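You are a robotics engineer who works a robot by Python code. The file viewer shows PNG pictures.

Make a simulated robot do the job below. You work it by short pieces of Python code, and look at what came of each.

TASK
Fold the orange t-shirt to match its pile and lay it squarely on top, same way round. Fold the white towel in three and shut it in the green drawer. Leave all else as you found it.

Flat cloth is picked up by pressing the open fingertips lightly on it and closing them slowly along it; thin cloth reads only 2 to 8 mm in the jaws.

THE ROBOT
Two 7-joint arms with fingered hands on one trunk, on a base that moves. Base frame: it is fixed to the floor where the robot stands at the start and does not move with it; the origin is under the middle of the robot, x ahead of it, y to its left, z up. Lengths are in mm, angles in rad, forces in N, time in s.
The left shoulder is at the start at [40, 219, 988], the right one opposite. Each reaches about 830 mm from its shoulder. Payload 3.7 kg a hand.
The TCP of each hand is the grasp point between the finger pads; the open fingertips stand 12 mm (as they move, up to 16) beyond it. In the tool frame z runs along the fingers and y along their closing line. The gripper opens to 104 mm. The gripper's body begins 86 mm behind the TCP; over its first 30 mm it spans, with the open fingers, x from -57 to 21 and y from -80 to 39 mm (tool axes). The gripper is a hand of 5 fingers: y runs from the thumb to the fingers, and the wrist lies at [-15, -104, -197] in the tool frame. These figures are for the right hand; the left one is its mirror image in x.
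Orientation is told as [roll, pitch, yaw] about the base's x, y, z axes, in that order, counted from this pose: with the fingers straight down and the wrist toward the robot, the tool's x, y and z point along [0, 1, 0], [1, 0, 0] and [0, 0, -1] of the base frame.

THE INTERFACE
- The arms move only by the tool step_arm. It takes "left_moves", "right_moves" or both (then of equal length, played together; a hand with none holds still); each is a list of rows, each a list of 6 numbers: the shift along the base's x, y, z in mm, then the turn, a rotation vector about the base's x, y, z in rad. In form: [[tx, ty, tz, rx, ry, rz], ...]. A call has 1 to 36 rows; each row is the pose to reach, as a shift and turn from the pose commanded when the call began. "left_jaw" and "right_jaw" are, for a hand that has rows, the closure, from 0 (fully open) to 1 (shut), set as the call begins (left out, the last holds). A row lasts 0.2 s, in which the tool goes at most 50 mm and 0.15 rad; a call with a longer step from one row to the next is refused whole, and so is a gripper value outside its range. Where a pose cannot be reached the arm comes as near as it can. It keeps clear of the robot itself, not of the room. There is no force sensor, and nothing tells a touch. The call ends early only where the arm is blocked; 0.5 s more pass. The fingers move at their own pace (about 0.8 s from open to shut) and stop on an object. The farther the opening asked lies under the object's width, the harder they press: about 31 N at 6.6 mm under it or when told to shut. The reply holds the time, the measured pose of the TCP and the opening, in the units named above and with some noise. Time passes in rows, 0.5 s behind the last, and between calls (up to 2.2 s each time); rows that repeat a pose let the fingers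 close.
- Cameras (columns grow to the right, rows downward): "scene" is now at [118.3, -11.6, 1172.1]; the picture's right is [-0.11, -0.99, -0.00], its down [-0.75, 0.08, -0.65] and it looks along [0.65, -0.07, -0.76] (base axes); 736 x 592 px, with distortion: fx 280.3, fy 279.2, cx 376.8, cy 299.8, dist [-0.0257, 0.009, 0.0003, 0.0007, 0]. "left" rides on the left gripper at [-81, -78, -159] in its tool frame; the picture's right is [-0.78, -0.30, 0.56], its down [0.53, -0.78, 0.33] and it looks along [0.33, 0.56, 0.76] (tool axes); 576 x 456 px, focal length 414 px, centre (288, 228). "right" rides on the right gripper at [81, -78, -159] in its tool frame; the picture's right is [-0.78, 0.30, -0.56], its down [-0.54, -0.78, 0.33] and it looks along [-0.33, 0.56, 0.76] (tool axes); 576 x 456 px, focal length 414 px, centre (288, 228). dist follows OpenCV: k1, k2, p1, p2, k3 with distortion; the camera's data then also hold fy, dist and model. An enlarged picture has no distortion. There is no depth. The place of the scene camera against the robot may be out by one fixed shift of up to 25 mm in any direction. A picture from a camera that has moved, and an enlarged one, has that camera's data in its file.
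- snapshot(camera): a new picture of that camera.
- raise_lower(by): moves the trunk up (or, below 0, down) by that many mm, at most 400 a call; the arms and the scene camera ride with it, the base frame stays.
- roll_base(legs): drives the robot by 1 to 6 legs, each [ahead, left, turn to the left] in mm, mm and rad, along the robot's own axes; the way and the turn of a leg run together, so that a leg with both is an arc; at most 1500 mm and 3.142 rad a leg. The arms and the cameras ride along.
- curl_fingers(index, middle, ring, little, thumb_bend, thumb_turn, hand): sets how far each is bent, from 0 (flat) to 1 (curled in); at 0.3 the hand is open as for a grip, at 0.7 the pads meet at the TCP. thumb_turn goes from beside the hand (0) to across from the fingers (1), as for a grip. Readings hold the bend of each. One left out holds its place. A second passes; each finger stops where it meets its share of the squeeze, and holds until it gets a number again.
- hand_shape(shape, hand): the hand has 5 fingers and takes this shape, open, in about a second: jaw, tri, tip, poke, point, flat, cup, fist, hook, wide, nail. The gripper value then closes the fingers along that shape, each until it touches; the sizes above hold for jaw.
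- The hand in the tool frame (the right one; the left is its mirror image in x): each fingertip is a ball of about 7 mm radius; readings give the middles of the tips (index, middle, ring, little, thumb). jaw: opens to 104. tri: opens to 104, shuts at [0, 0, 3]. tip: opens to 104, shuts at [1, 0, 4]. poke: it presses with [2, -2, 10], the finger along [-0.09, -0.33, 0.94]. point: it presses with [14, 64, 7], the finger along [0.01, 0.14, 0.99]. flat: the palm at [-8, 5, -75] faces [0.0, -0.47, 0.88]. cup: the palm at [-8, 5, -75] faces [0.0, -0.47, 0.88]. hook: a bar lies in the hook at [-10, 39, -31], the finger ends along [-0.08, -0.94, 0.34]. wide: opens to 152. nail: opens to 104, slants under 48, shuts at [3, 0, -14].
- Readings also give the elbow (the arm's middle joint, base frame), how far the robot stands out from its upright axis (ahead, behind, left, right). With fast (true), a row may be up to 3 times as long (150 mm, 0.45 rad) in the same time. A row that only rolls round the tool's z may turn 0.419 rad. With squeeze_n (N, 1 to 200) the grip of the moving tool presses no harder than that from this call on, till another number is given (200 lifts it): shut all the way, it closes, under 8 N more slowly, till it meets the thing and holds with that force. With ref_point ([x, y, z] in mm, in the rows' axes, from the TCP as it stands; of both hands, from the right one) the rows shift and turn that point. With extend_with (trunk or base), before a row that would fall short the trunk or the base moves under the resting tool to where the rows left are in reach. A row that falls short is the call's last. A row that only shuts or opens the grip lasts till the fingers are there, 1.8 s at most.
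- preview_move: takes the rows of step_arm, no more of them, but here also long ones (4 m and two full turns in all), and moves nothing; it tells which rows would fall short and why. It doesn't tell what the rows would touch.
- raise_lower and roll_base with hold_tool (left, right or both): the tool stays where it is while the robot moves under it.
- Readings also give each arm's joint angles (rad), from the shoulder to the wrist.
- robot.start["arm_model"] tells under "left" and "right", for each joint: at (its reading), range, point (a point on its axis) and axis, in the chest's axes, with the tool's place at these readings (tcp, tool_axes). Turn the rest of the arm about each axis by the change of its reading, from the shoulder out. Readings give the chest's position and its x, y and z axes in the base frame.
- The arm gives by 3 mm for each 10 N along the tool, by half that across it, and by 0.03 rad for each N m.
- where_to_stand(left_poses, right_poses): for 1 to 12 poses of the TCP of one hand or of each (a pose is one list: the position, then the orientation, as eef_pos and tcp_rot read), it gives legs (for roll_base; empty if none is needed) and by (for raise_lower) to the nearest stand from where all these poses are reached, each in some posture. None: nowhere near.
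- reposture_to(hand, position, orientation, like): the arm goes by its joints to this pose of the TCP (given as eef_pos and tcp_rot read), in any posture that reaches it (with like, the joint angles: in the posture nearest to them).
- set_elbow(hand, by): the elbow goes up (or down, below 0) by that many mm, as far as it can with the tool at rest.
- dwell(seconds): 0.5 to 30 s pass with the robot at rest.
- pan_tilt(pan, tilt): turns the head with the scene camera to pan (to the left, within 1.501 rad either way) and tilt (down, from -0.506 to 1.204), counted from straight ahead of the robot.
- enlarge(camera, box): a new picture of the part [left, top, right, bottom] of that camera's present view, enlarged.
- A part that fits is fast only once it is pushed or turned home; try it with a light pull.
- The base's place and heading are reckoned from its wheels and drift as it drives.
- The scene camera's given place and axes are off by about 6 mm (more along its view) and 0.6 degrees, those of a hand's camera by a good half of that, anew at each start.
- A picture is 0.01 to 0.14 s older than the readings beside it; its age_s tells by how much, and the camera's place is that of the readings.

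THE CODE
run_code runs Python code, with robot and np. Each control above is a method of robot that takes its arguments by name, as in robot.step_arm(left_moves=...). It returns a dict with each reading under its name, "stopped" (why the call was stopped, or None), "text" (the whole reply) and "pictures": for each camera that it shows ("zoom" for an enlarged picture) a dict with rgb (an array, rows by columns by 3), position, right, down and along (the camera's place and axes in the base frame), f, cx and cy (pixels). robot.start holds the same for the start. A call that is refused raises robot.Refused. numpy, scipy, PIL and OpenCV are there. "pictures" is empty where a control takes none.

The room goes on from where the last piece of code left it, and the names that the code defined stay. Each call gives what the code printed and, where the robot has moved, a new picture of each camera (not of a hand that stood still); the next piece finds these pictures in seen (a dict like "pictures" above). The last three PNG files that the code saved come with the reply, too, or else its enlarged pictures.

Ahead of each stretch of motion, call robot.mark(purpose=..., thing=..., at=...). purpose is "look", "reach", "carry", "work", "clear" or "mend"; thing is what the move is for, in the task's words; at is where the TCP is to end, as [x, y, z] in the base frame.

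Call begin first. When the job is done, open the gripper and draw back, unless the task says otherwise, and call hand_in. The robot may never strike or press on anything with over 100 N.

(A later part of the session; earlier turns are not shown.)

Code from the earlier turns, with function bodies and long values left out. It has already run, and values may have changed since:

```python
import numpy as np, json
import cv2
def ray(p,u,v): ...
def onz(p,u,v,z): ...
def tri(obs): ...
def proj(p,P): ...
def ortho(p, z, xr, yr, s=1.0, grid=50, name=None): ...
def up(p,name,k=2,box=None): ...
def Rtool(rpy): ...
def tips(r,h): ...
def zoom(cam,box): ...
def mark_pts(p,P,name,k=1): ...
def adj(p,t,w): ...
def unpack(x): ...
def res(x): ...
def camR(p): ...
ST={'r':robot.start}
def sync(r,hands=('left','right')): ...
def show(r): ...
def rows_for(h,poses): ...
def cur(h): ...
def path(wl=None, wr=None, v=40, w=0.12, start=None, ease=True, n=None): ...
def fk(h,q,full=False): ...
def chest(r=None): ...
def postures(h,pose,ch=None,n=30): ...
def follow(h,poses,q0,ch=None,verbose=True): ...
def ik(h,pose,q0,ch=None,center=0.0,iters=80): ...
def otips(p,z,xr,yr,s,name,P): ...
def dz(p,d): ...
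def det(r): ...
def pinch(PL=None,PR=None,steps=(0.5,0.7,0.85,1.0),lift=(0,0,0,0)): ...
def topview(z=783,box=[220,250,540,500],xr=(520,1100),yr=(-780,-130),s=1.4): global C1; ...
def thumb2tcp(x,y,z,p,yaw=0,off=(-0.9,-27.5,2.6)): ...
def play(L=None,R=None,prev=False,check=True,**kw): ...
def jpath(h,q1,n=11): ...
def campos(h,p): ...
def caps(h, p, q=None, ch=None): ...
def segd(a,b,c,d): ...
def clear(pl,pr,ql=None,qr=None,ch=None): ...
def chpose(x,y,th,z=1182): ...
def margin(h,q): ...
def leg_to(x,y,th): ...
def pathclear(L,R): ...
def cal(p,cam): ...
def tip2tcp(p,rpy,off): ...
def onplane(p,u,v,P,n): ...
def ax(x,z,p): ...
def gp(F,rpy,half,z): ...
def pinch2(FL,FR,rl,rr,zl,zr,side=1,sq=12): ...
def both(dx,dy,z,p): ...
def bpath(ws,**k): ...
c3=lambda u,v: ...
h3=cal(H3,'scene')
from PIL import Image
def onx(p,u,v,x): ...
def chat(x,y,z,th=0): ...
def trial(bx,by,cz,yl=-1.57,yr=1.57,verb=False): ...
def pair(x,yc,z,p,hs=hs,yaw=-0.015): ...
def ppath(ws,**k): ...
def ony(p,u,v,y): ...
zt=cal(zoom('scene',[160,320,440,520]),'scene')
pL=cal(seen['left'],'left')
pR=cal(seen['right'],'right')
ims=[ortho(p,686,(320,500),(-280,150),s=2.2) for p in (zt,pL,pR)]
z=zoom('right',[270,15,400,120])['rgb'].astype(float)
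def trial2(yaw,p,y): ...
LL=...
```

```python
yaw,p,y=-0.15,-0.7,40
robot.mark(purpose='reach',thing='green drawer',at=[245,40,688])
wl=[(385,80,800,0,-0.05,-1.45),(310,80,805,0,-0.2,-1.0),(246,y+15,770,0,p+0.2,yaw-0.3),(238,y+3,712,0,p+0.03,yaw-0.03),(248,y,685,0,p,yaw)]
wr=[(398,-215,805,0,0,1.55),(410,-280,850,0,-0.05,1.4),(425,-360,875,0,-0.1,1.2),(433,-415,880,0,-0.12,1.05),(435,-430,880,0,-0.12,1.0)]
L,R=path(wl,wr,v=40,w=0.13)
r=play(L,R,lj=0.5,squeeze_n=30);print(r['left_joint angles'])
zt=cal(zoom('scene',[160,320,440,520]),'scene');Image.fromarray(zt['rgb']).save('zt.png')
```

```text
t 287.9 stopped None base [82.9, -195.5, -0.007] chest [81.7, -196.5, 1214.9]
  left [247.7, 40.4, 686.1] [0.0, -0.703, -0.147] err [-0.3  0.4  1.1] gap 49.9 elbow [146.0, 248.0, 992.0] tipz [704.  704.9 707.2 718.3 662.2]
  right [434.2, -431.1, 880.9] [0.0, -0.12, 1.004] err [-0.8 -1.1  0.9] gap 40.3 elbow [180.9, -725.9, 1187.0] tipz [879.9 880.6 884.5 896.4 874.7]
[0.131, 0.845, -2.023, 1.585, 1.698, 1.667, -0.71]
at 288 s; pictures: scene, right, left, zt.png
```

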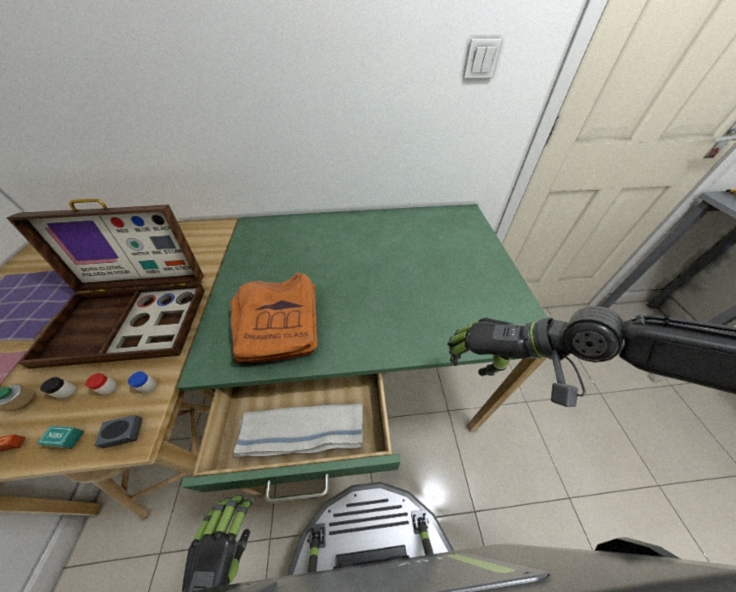

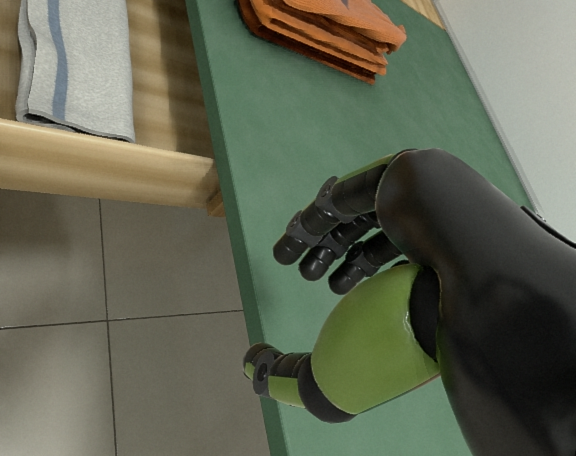

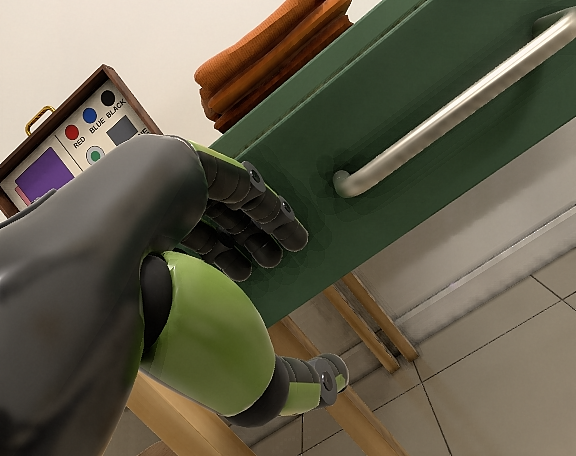

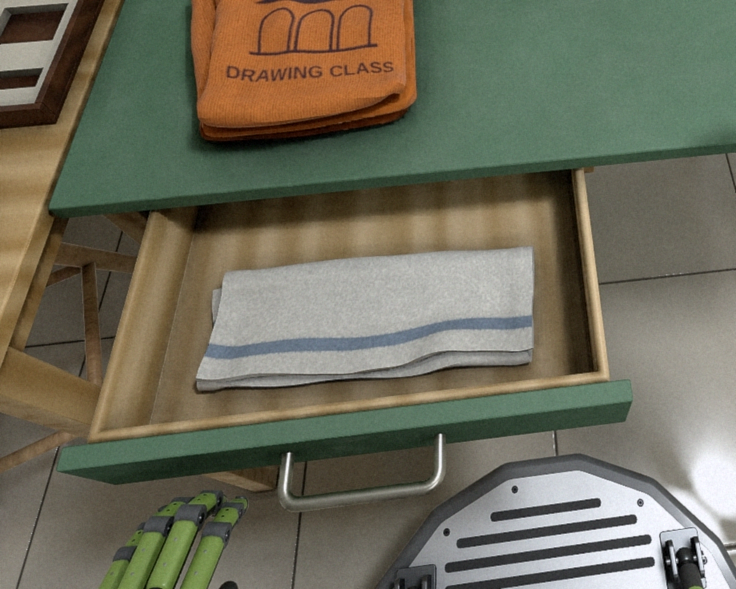

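```python
robot.mark(purpose='work',thing='green drawer',at=[468,40,683])
L,_=path([(270,y,683,0,p,yaw),(452,y,683,0,p,yaw)],None,v=19)
r=play(L,None);det(r);print(r['left_joint angles'])
zt=cal(zoom('scene',[160,320,440,520]),'scene');Image.fromarray(zt['rgb']).save('zt.png')
```

```text
t 290.8 stopped None base [82.9, -195.5, -0.007] chest [82.1, -196.6, 1214.9]
  left [450.7, 40.4, 683.4] [0.0, -0.703, -0.15] err [-1.3  0.4  0.4] gap 52.2 elbow [223.0, 245.7, 1012.2] tipz [701.3 702.3 704.5 715.6 659.5]
  right [434.5, -431.1, 880.9] [0.0, -0.12, 1.004] err [-0.5 -1.1  0.9] gap 40.3 elbow [180.9, -725.9, 1187.0] tipz [879.9 880.6 884.5 896.4 874.7]
left [0.5, 0.5, 0.5, 0.5, 0.5, 1.0] [[-6.0, 33.4, 4.8], [11.7, 34.2, 4.2], [27.7, 33.0, 0.3], [41.4, 35.7, -11.9], [-0.1, -33.9, 2.6]]
right [0.55, 0.55, 0.55, 0.55, 0.54, 1.0] [[5.8, 27.4, 4.3], [-10.5, 26.9, 3.5], [-28.0, 27.4, -0.3], [-41.4, 29.4, -12.1], [0.5, -27.6, 2.9]]
[0.475, 0.841, -1.881, 1.52, 1.899, 1.241, -0.661]
at 291 s; pictures: scene, left, zt.png
```

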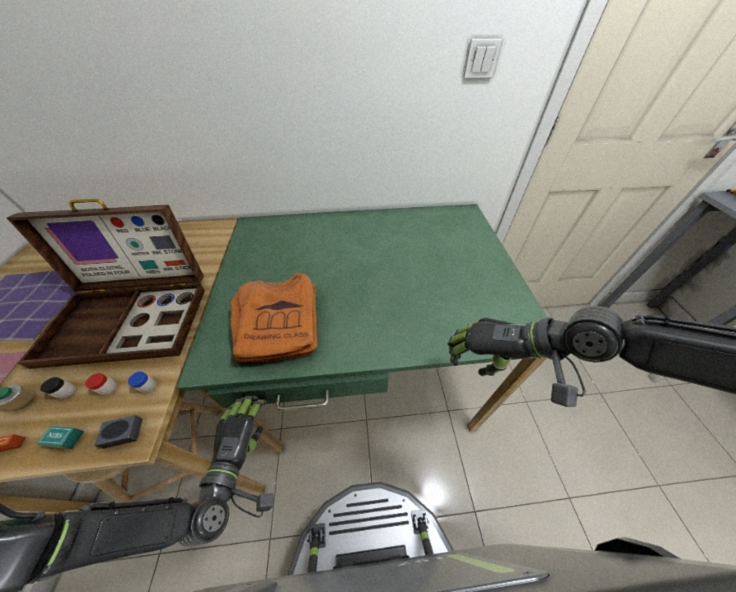

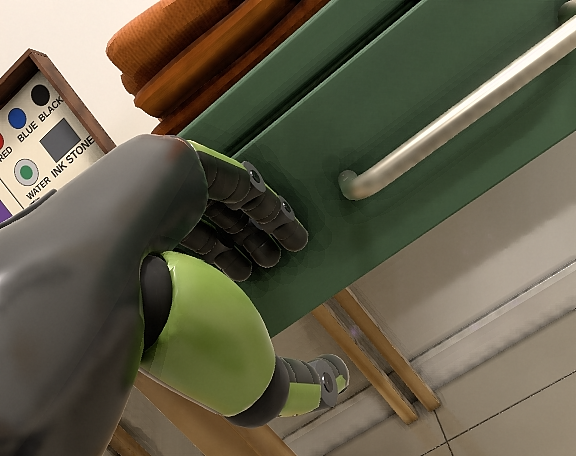

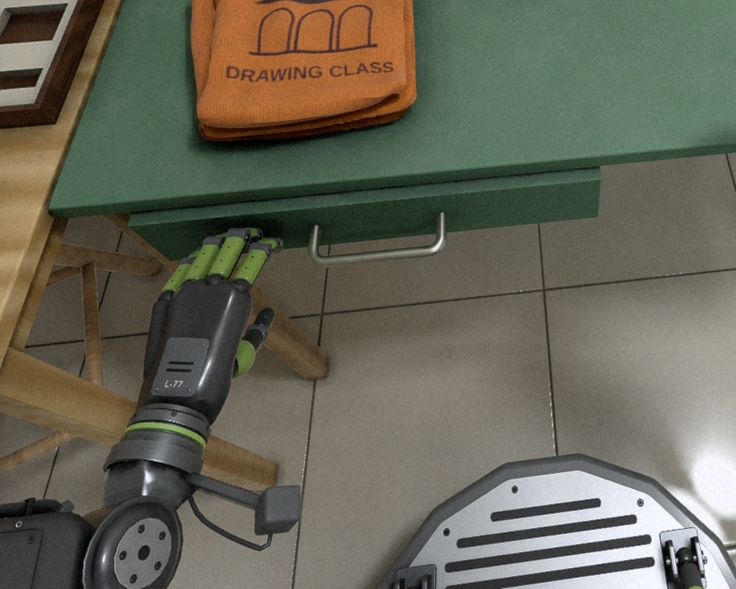

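```python
print('post base now',onz(zt,442,214,705).round(1),'at first (shut)',onz(h3,411,187,705).round(1))
print('front top R',onz(zt,600,179,750).round(1),'table edge',onz(zt,600,158,780).round(1))
L,_=path([(469,y,683,0,p,yaw)],None,v=5)
r=play(L,None);det(r)
zt=cal(zoom('scene',[160,320,440,520]),'scene');Image.fromarray(zt['rgb']).save('zt.png')
```

```text
post base now [ 486.2 -126.9  705. ] at first (shut) [ 502.6 -126.4  705. ]
front top R [ 483.9 -281.   750. ] table edge [ 490.9 -281.   780. ]
t 292.1 stopped None base [82.9, -195.5, -0.007] chest [82.1, -196.6, 1214.9]
  left [467.7, 40.3, 683.8] [-0.002, -0.705, -0.147] err [-1.3  0.3  0.8] gap 51.5 elbow [228.2, 243.2, 1012.1] tipz [701.8 701.7 704.9 715.9 659.9]
  right [434.4, -431.1, 880.8] [0.0, -0.12, 1.004] err [-0.6 -1.1  0.8] gap 40.3 elbow [180.9, -725.9, 1187.0] tipz [879.8 880.5 884.4 896.3 874.6]
left [0.5, 0.5, 0.5, 0.5, 0.5, 1.0] [[-6.0, 33.4, 4.8], [11.0, 32.4, 4.1], [27.7, 33.0, 0.3], [41.4, 35.7, -11.9], [-0.1, -33.9, 2.6]]
right [0.55, 0.55, 0.55, 0.55, 0.54, 1.0] [[5.8, 27.4, 4.3], [-10.5, 26.9, 3.5], [-28.0, 27.4, -0.3], [-41.4, 29.4, -12.1], [0.5, -27.6, 2.9]]
at 292 s; pictures: scene, left, zt.png
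```

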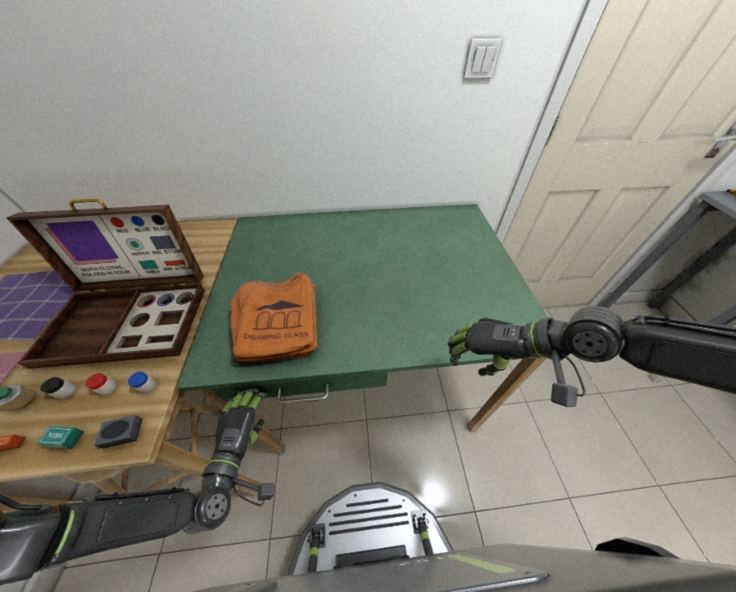

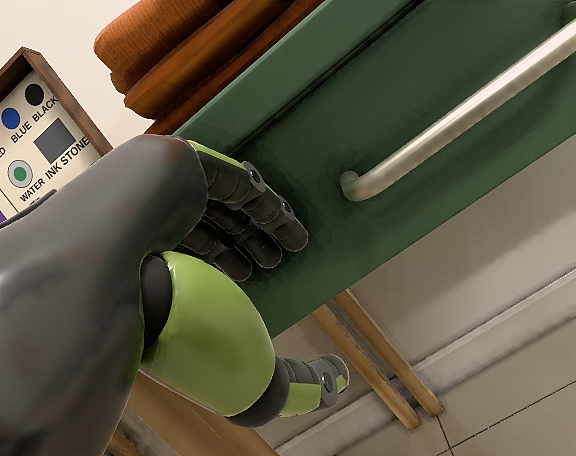

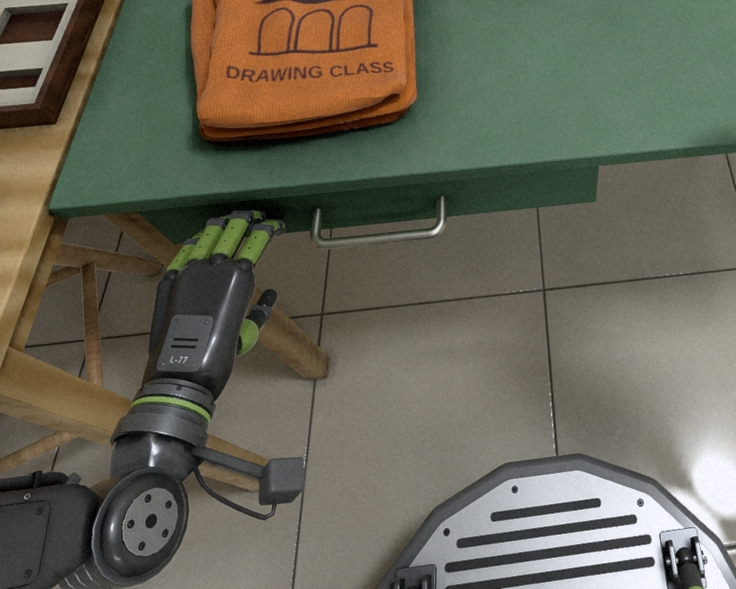

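```python
print('post base now',onz(zt,442,198,705).round(1))
zA=cal(zoom('scene',[290,360,400,420]),'scene')
r=play([(471,y,683,0,p,yaw),(473,y,683,0,p,yaw)],None);det(r)
zB=cal(zoom('scene',[290,360,400,420]),'scene')
Image.fromarray(np.vstack([zA['rgb'],zB['rgb']])).save('zt.png')
```

```text
post base now [ 502.6 -127.   705. ]
t 292.8 stopped None base [82.9, -195.5, -0.007] chest [82.2, -196.7, 1214.9]
  left [471.6, 39.7, 684.2] [0.0, -0.705, -0.148] err [-1.4 -0.3  1.2] gap 51.5 elbow [229.9, 243.1, 1012.2] tipz [702.2 702.2 705.4 716.4 660.3]
  right [434.4, -431.2, 880.8] [0.0, -0.12, 1.004] err [-0.6 -1.2  0.8] gap 40.3 elbow [180.9, -725.9, 1187.0] tipz [879.8 880.5 884.4 896.3 874.6]
left [0.5, 0.51, 0.5, 0.5, 0.5, 1.0] [[-6.0, 33.4, 4.8], [11.1, 32.2, 3.7], [27.7, 33.0, 0.3], [41.4, 35.7, -11.9], [-0.1, -33.9, 2.6]]
right [0.55, 0.55, 0.55, 0.55, 0.54, 1.0] [[5.8, 27.4, 4.3], [-10.5, 26.9, 3.5], [-28.0, 27.4, -0.3], [-41.4, 29.4, -12.1], [0.5, -27.6, 2.9]]
at 293 s; pictures: scene, left, zt.png
```

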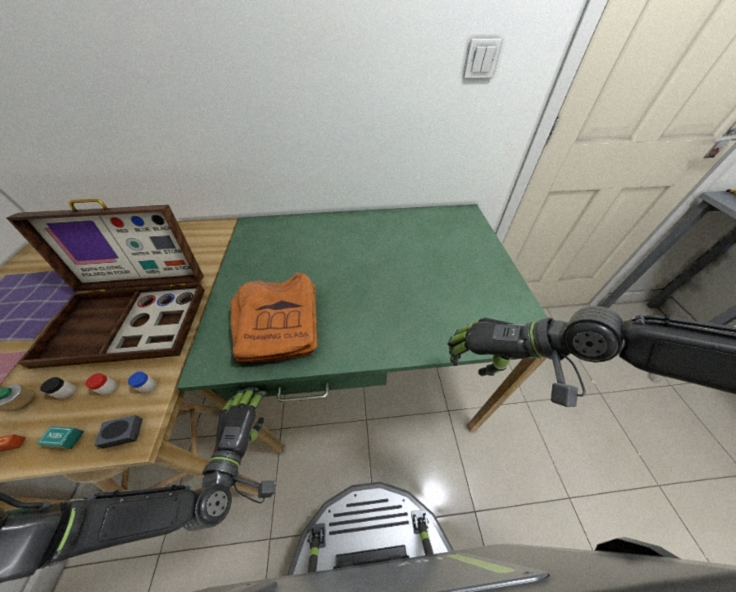

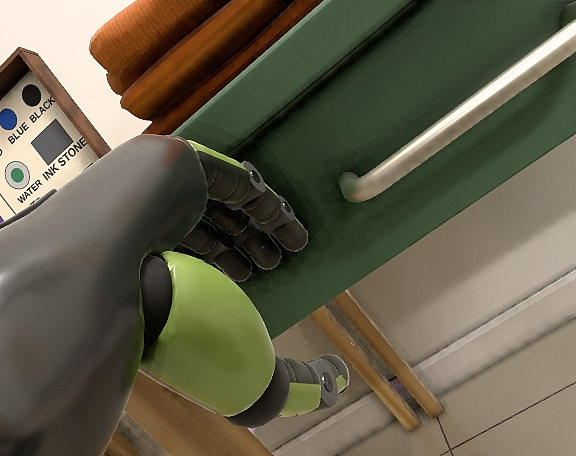

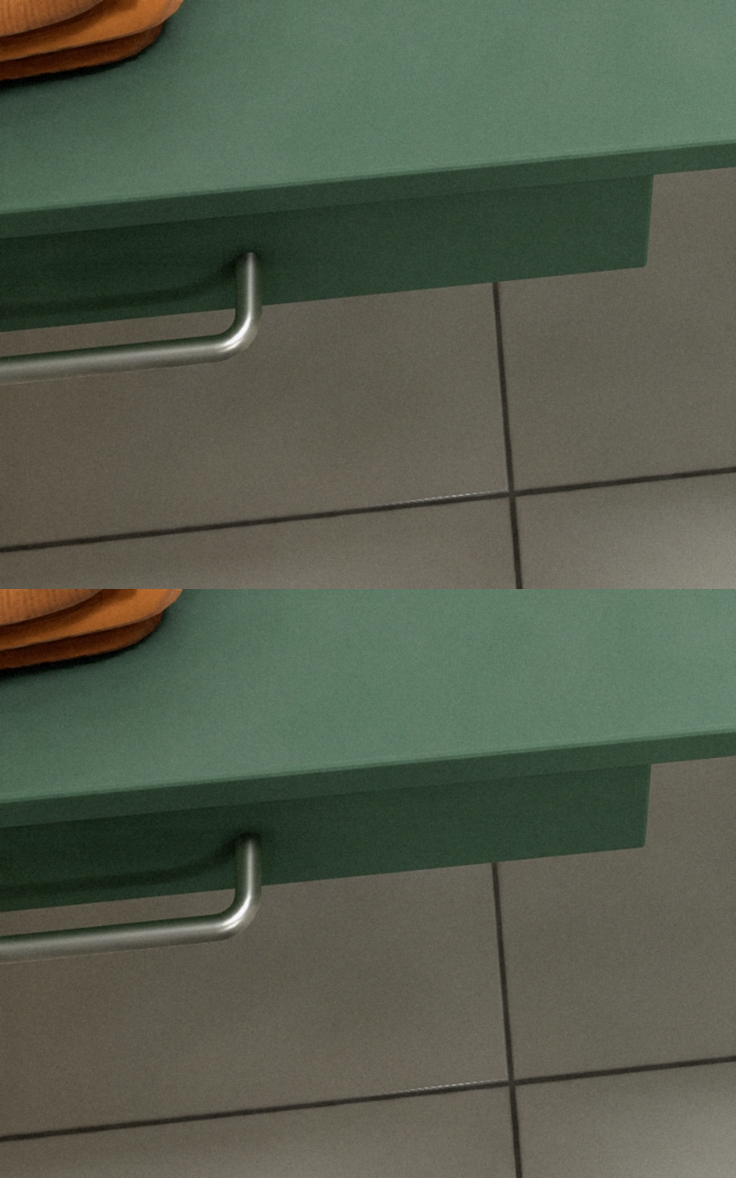

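```python
r=play([(475,y,683,0,p,yaw),(477,y,683,0,p,yaw)],None);det(r)
zC=cal(zoom('scene',[290,360,400,420]),'scene')
Image.fromarray(np.vstack([zB['rgb'],zC['rgb']])).save('zt.png')
def shift(a,b,box):
    g=lambda z:cv2.cvtColor(z['rgb'],cv2.COLOR_RGB2GRAY).astype(np.float32)
    x0,y0,x1,y1=box;m=cv2.matchTemplate(g(b)[y0-25:y1+25,x0-25:x1+25],g(a)[y0:y1,x0:x1],cv2.TM_CCOEFF_NORMED)
    return np.array(cv2.minMaxLoc(m)[3])-25
print('handle px A->B',shift(zA,zB,(150,315,275,375)),'B->C',shift(zB,zC,(150,310,275,370)))
```

```text
t 293.7 stopped None base [82.9, -195.5, -0.007] chest [81.0, -196.6, 1214.9]
  left [472.9, 40.0, 684.6] [0.0, -0.71, -0.148] err [-4.1  0.   1.6] gap 50.9 elbow [230.0, 241.9, 1012.0] tipz [702.7 701.8 705.9 716.9 660.5]
  right [433.6, -431.3, 881.1] [0.0, -0.122, 1.004] err [-1.4 -1.3  1.1] gap 40.3 elbow [180.9, -725.9, 1187.0] tipz [880.2 880.9 884.7 896.7 874.9]
left [0.5, 0.51, 0.5, 0.5, 0.5, 1.0] [[-6.0, 33.4, 4.8], [11.5, 31.2, 4.1], [27.7, 33.0, 0.3], [41.4, 35.7, -11.9], [-0.1, -33.9, 2.6]]
right [0.55, 0.55, 0.55, 0.55, 0.54, 1.0] [[5.8, 27.4, 4.3], [-10.5, 26.9, 3.5], [-28.0, 27.4, -0.3], [-41.4, 29.4, -12.1], [0.5, -27.6, 2.9]]
handle px A->B [  0 -10] B->C [ 1 -3]
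at 294 s; pictures: scene, zt.png
```

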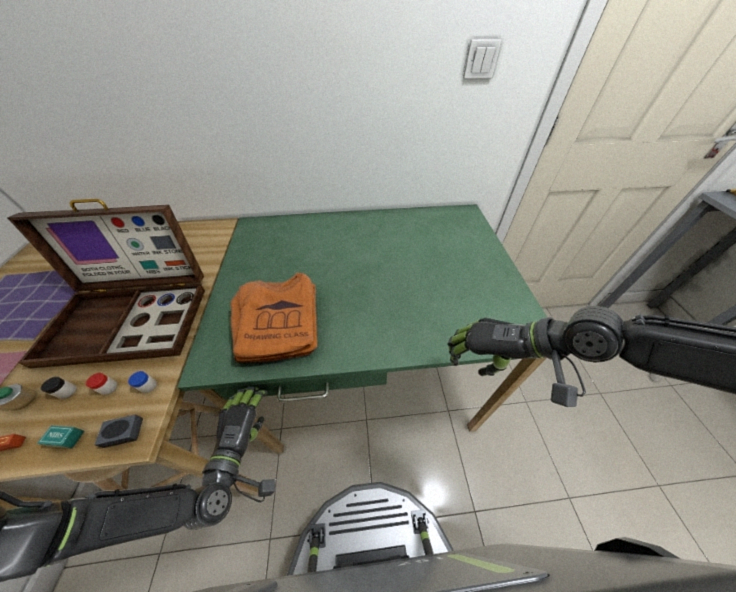

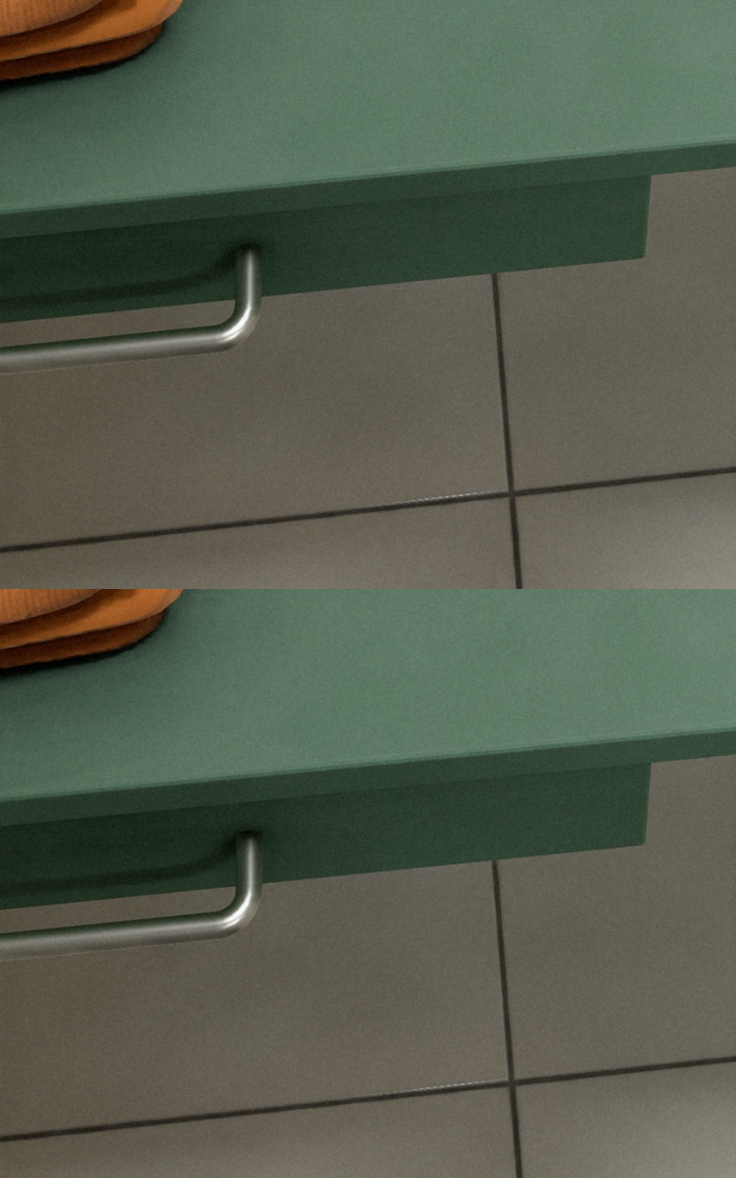

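```python
robot.mark(purpose='clear',thing='green drawer',at=[335,45,750])
L,_=path([(440,y,686,0,p,yaw)],None,v=25,ease=False)
r=play(L,None,quiet=True)
L,R=path([(385,42,710,0,-0.62,yaw),(335,45,750,0,-0.5,yaw)],[(425,-437,881,0,-0.12,1.0),(415,-445,882,0,-0.12,1.0)],v=32)
r=play(L,R,lj=0.0,rj=0.0)
zt=cal(zoom('scene',[190,250,410,430]),'scene');Image.fromarray(zt['rgb']).save('zt.png')
Image.fromarray(zoom('scene',[0,190,240,480])['rgb']).save('zw.png')
Image.fromarray(zoom('right',[200,0,460,160])['rgb']).save('r.png')
```

```text
t 296.7 stopped None base [82.9, -195.5, -0.007] chest [82.0, -196.7, 1215.3]
  left [334.5, 45.6, 751.1] [0.0, -0.505, -0.145] err [-0.5  0.6  1.1] gap 98.4 elbow [179.9, 301.1, 1073.1] tipz [775.6 776.1 780.4 795.3 720.7]
  right [415.1, -445.4, 882.0] [0.0, -0.122, 1.004] err [ 0.1 -0.4  0. ] gap 97.9 elbow [158.2, -731.0, 1194.9] tipz [885.1 884.9 889.5 905.6 873.5]
at 299 s; pictures: scene, right, left, zt.png, zw.png, r.png
```

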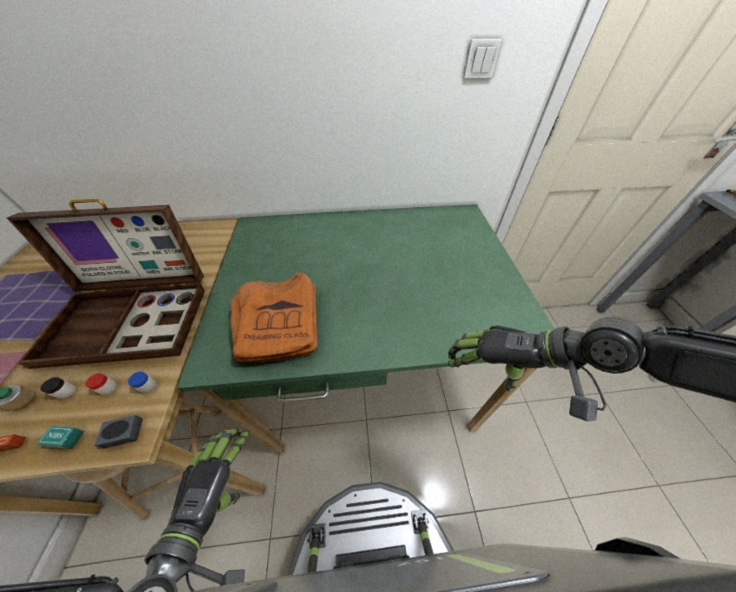

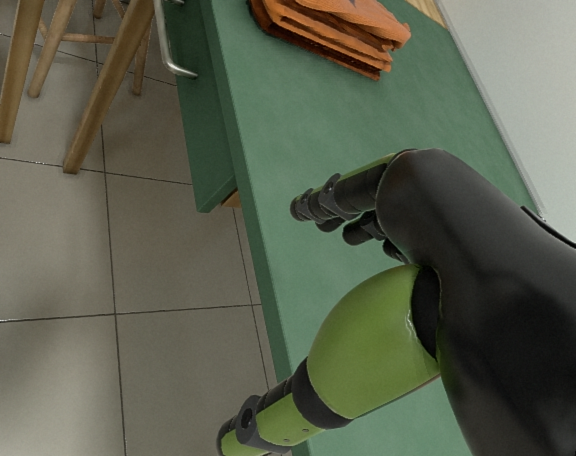

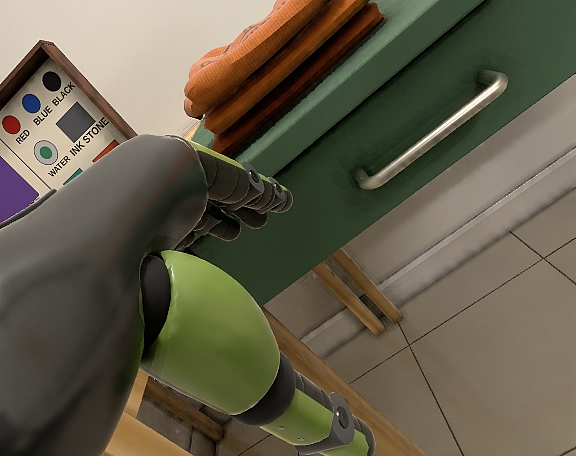

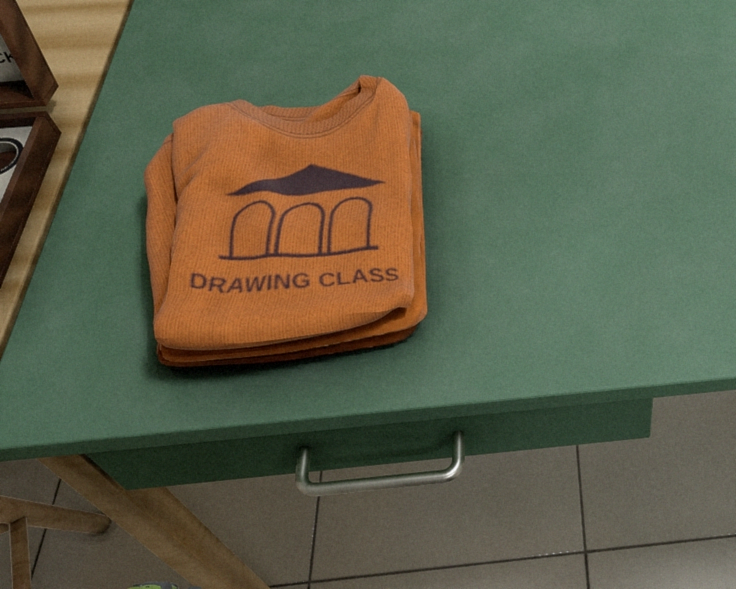

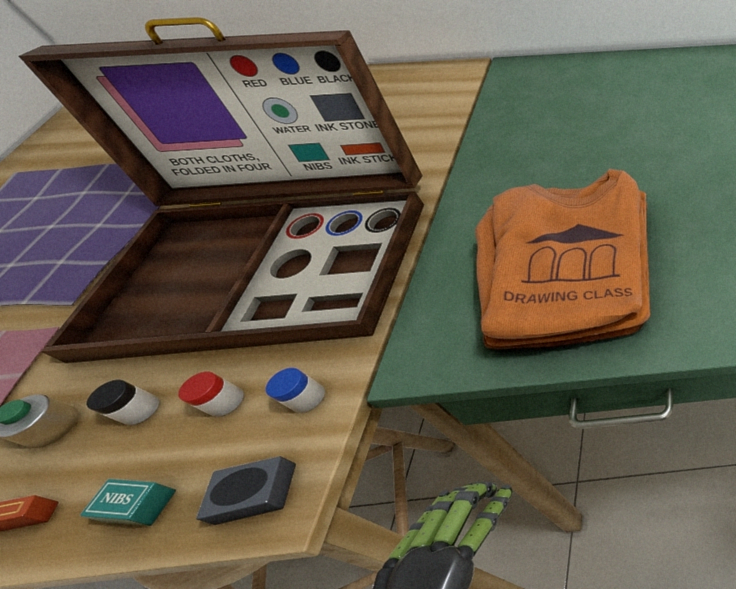

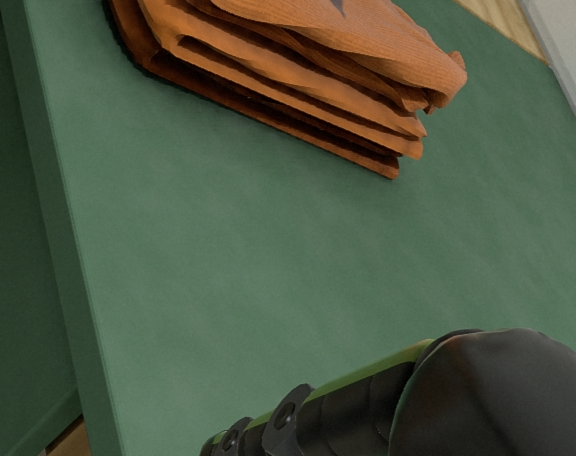

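```python
zD=cal(zoom('scene',[290,360,400,420]),'scene')
print('handle px C->D',shift(zC,zD,(150,305,275,365)),'table edge C->D',shift(zC,zD,(600,120,700,190)))
```

```text
handle px C->D [0 2] table edge C->D [0 2]
at 301 s; pictures: 439_zoom.png
```

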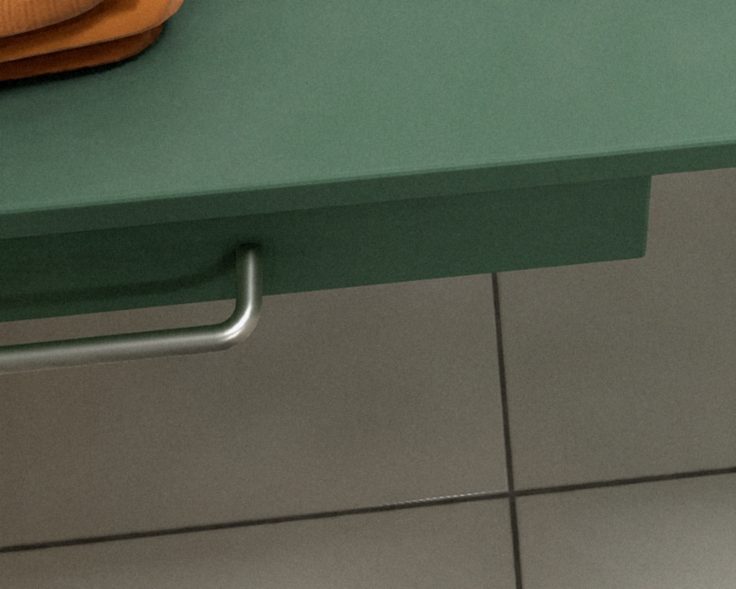

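Request:
hand_in()

```text
Handed in.
```

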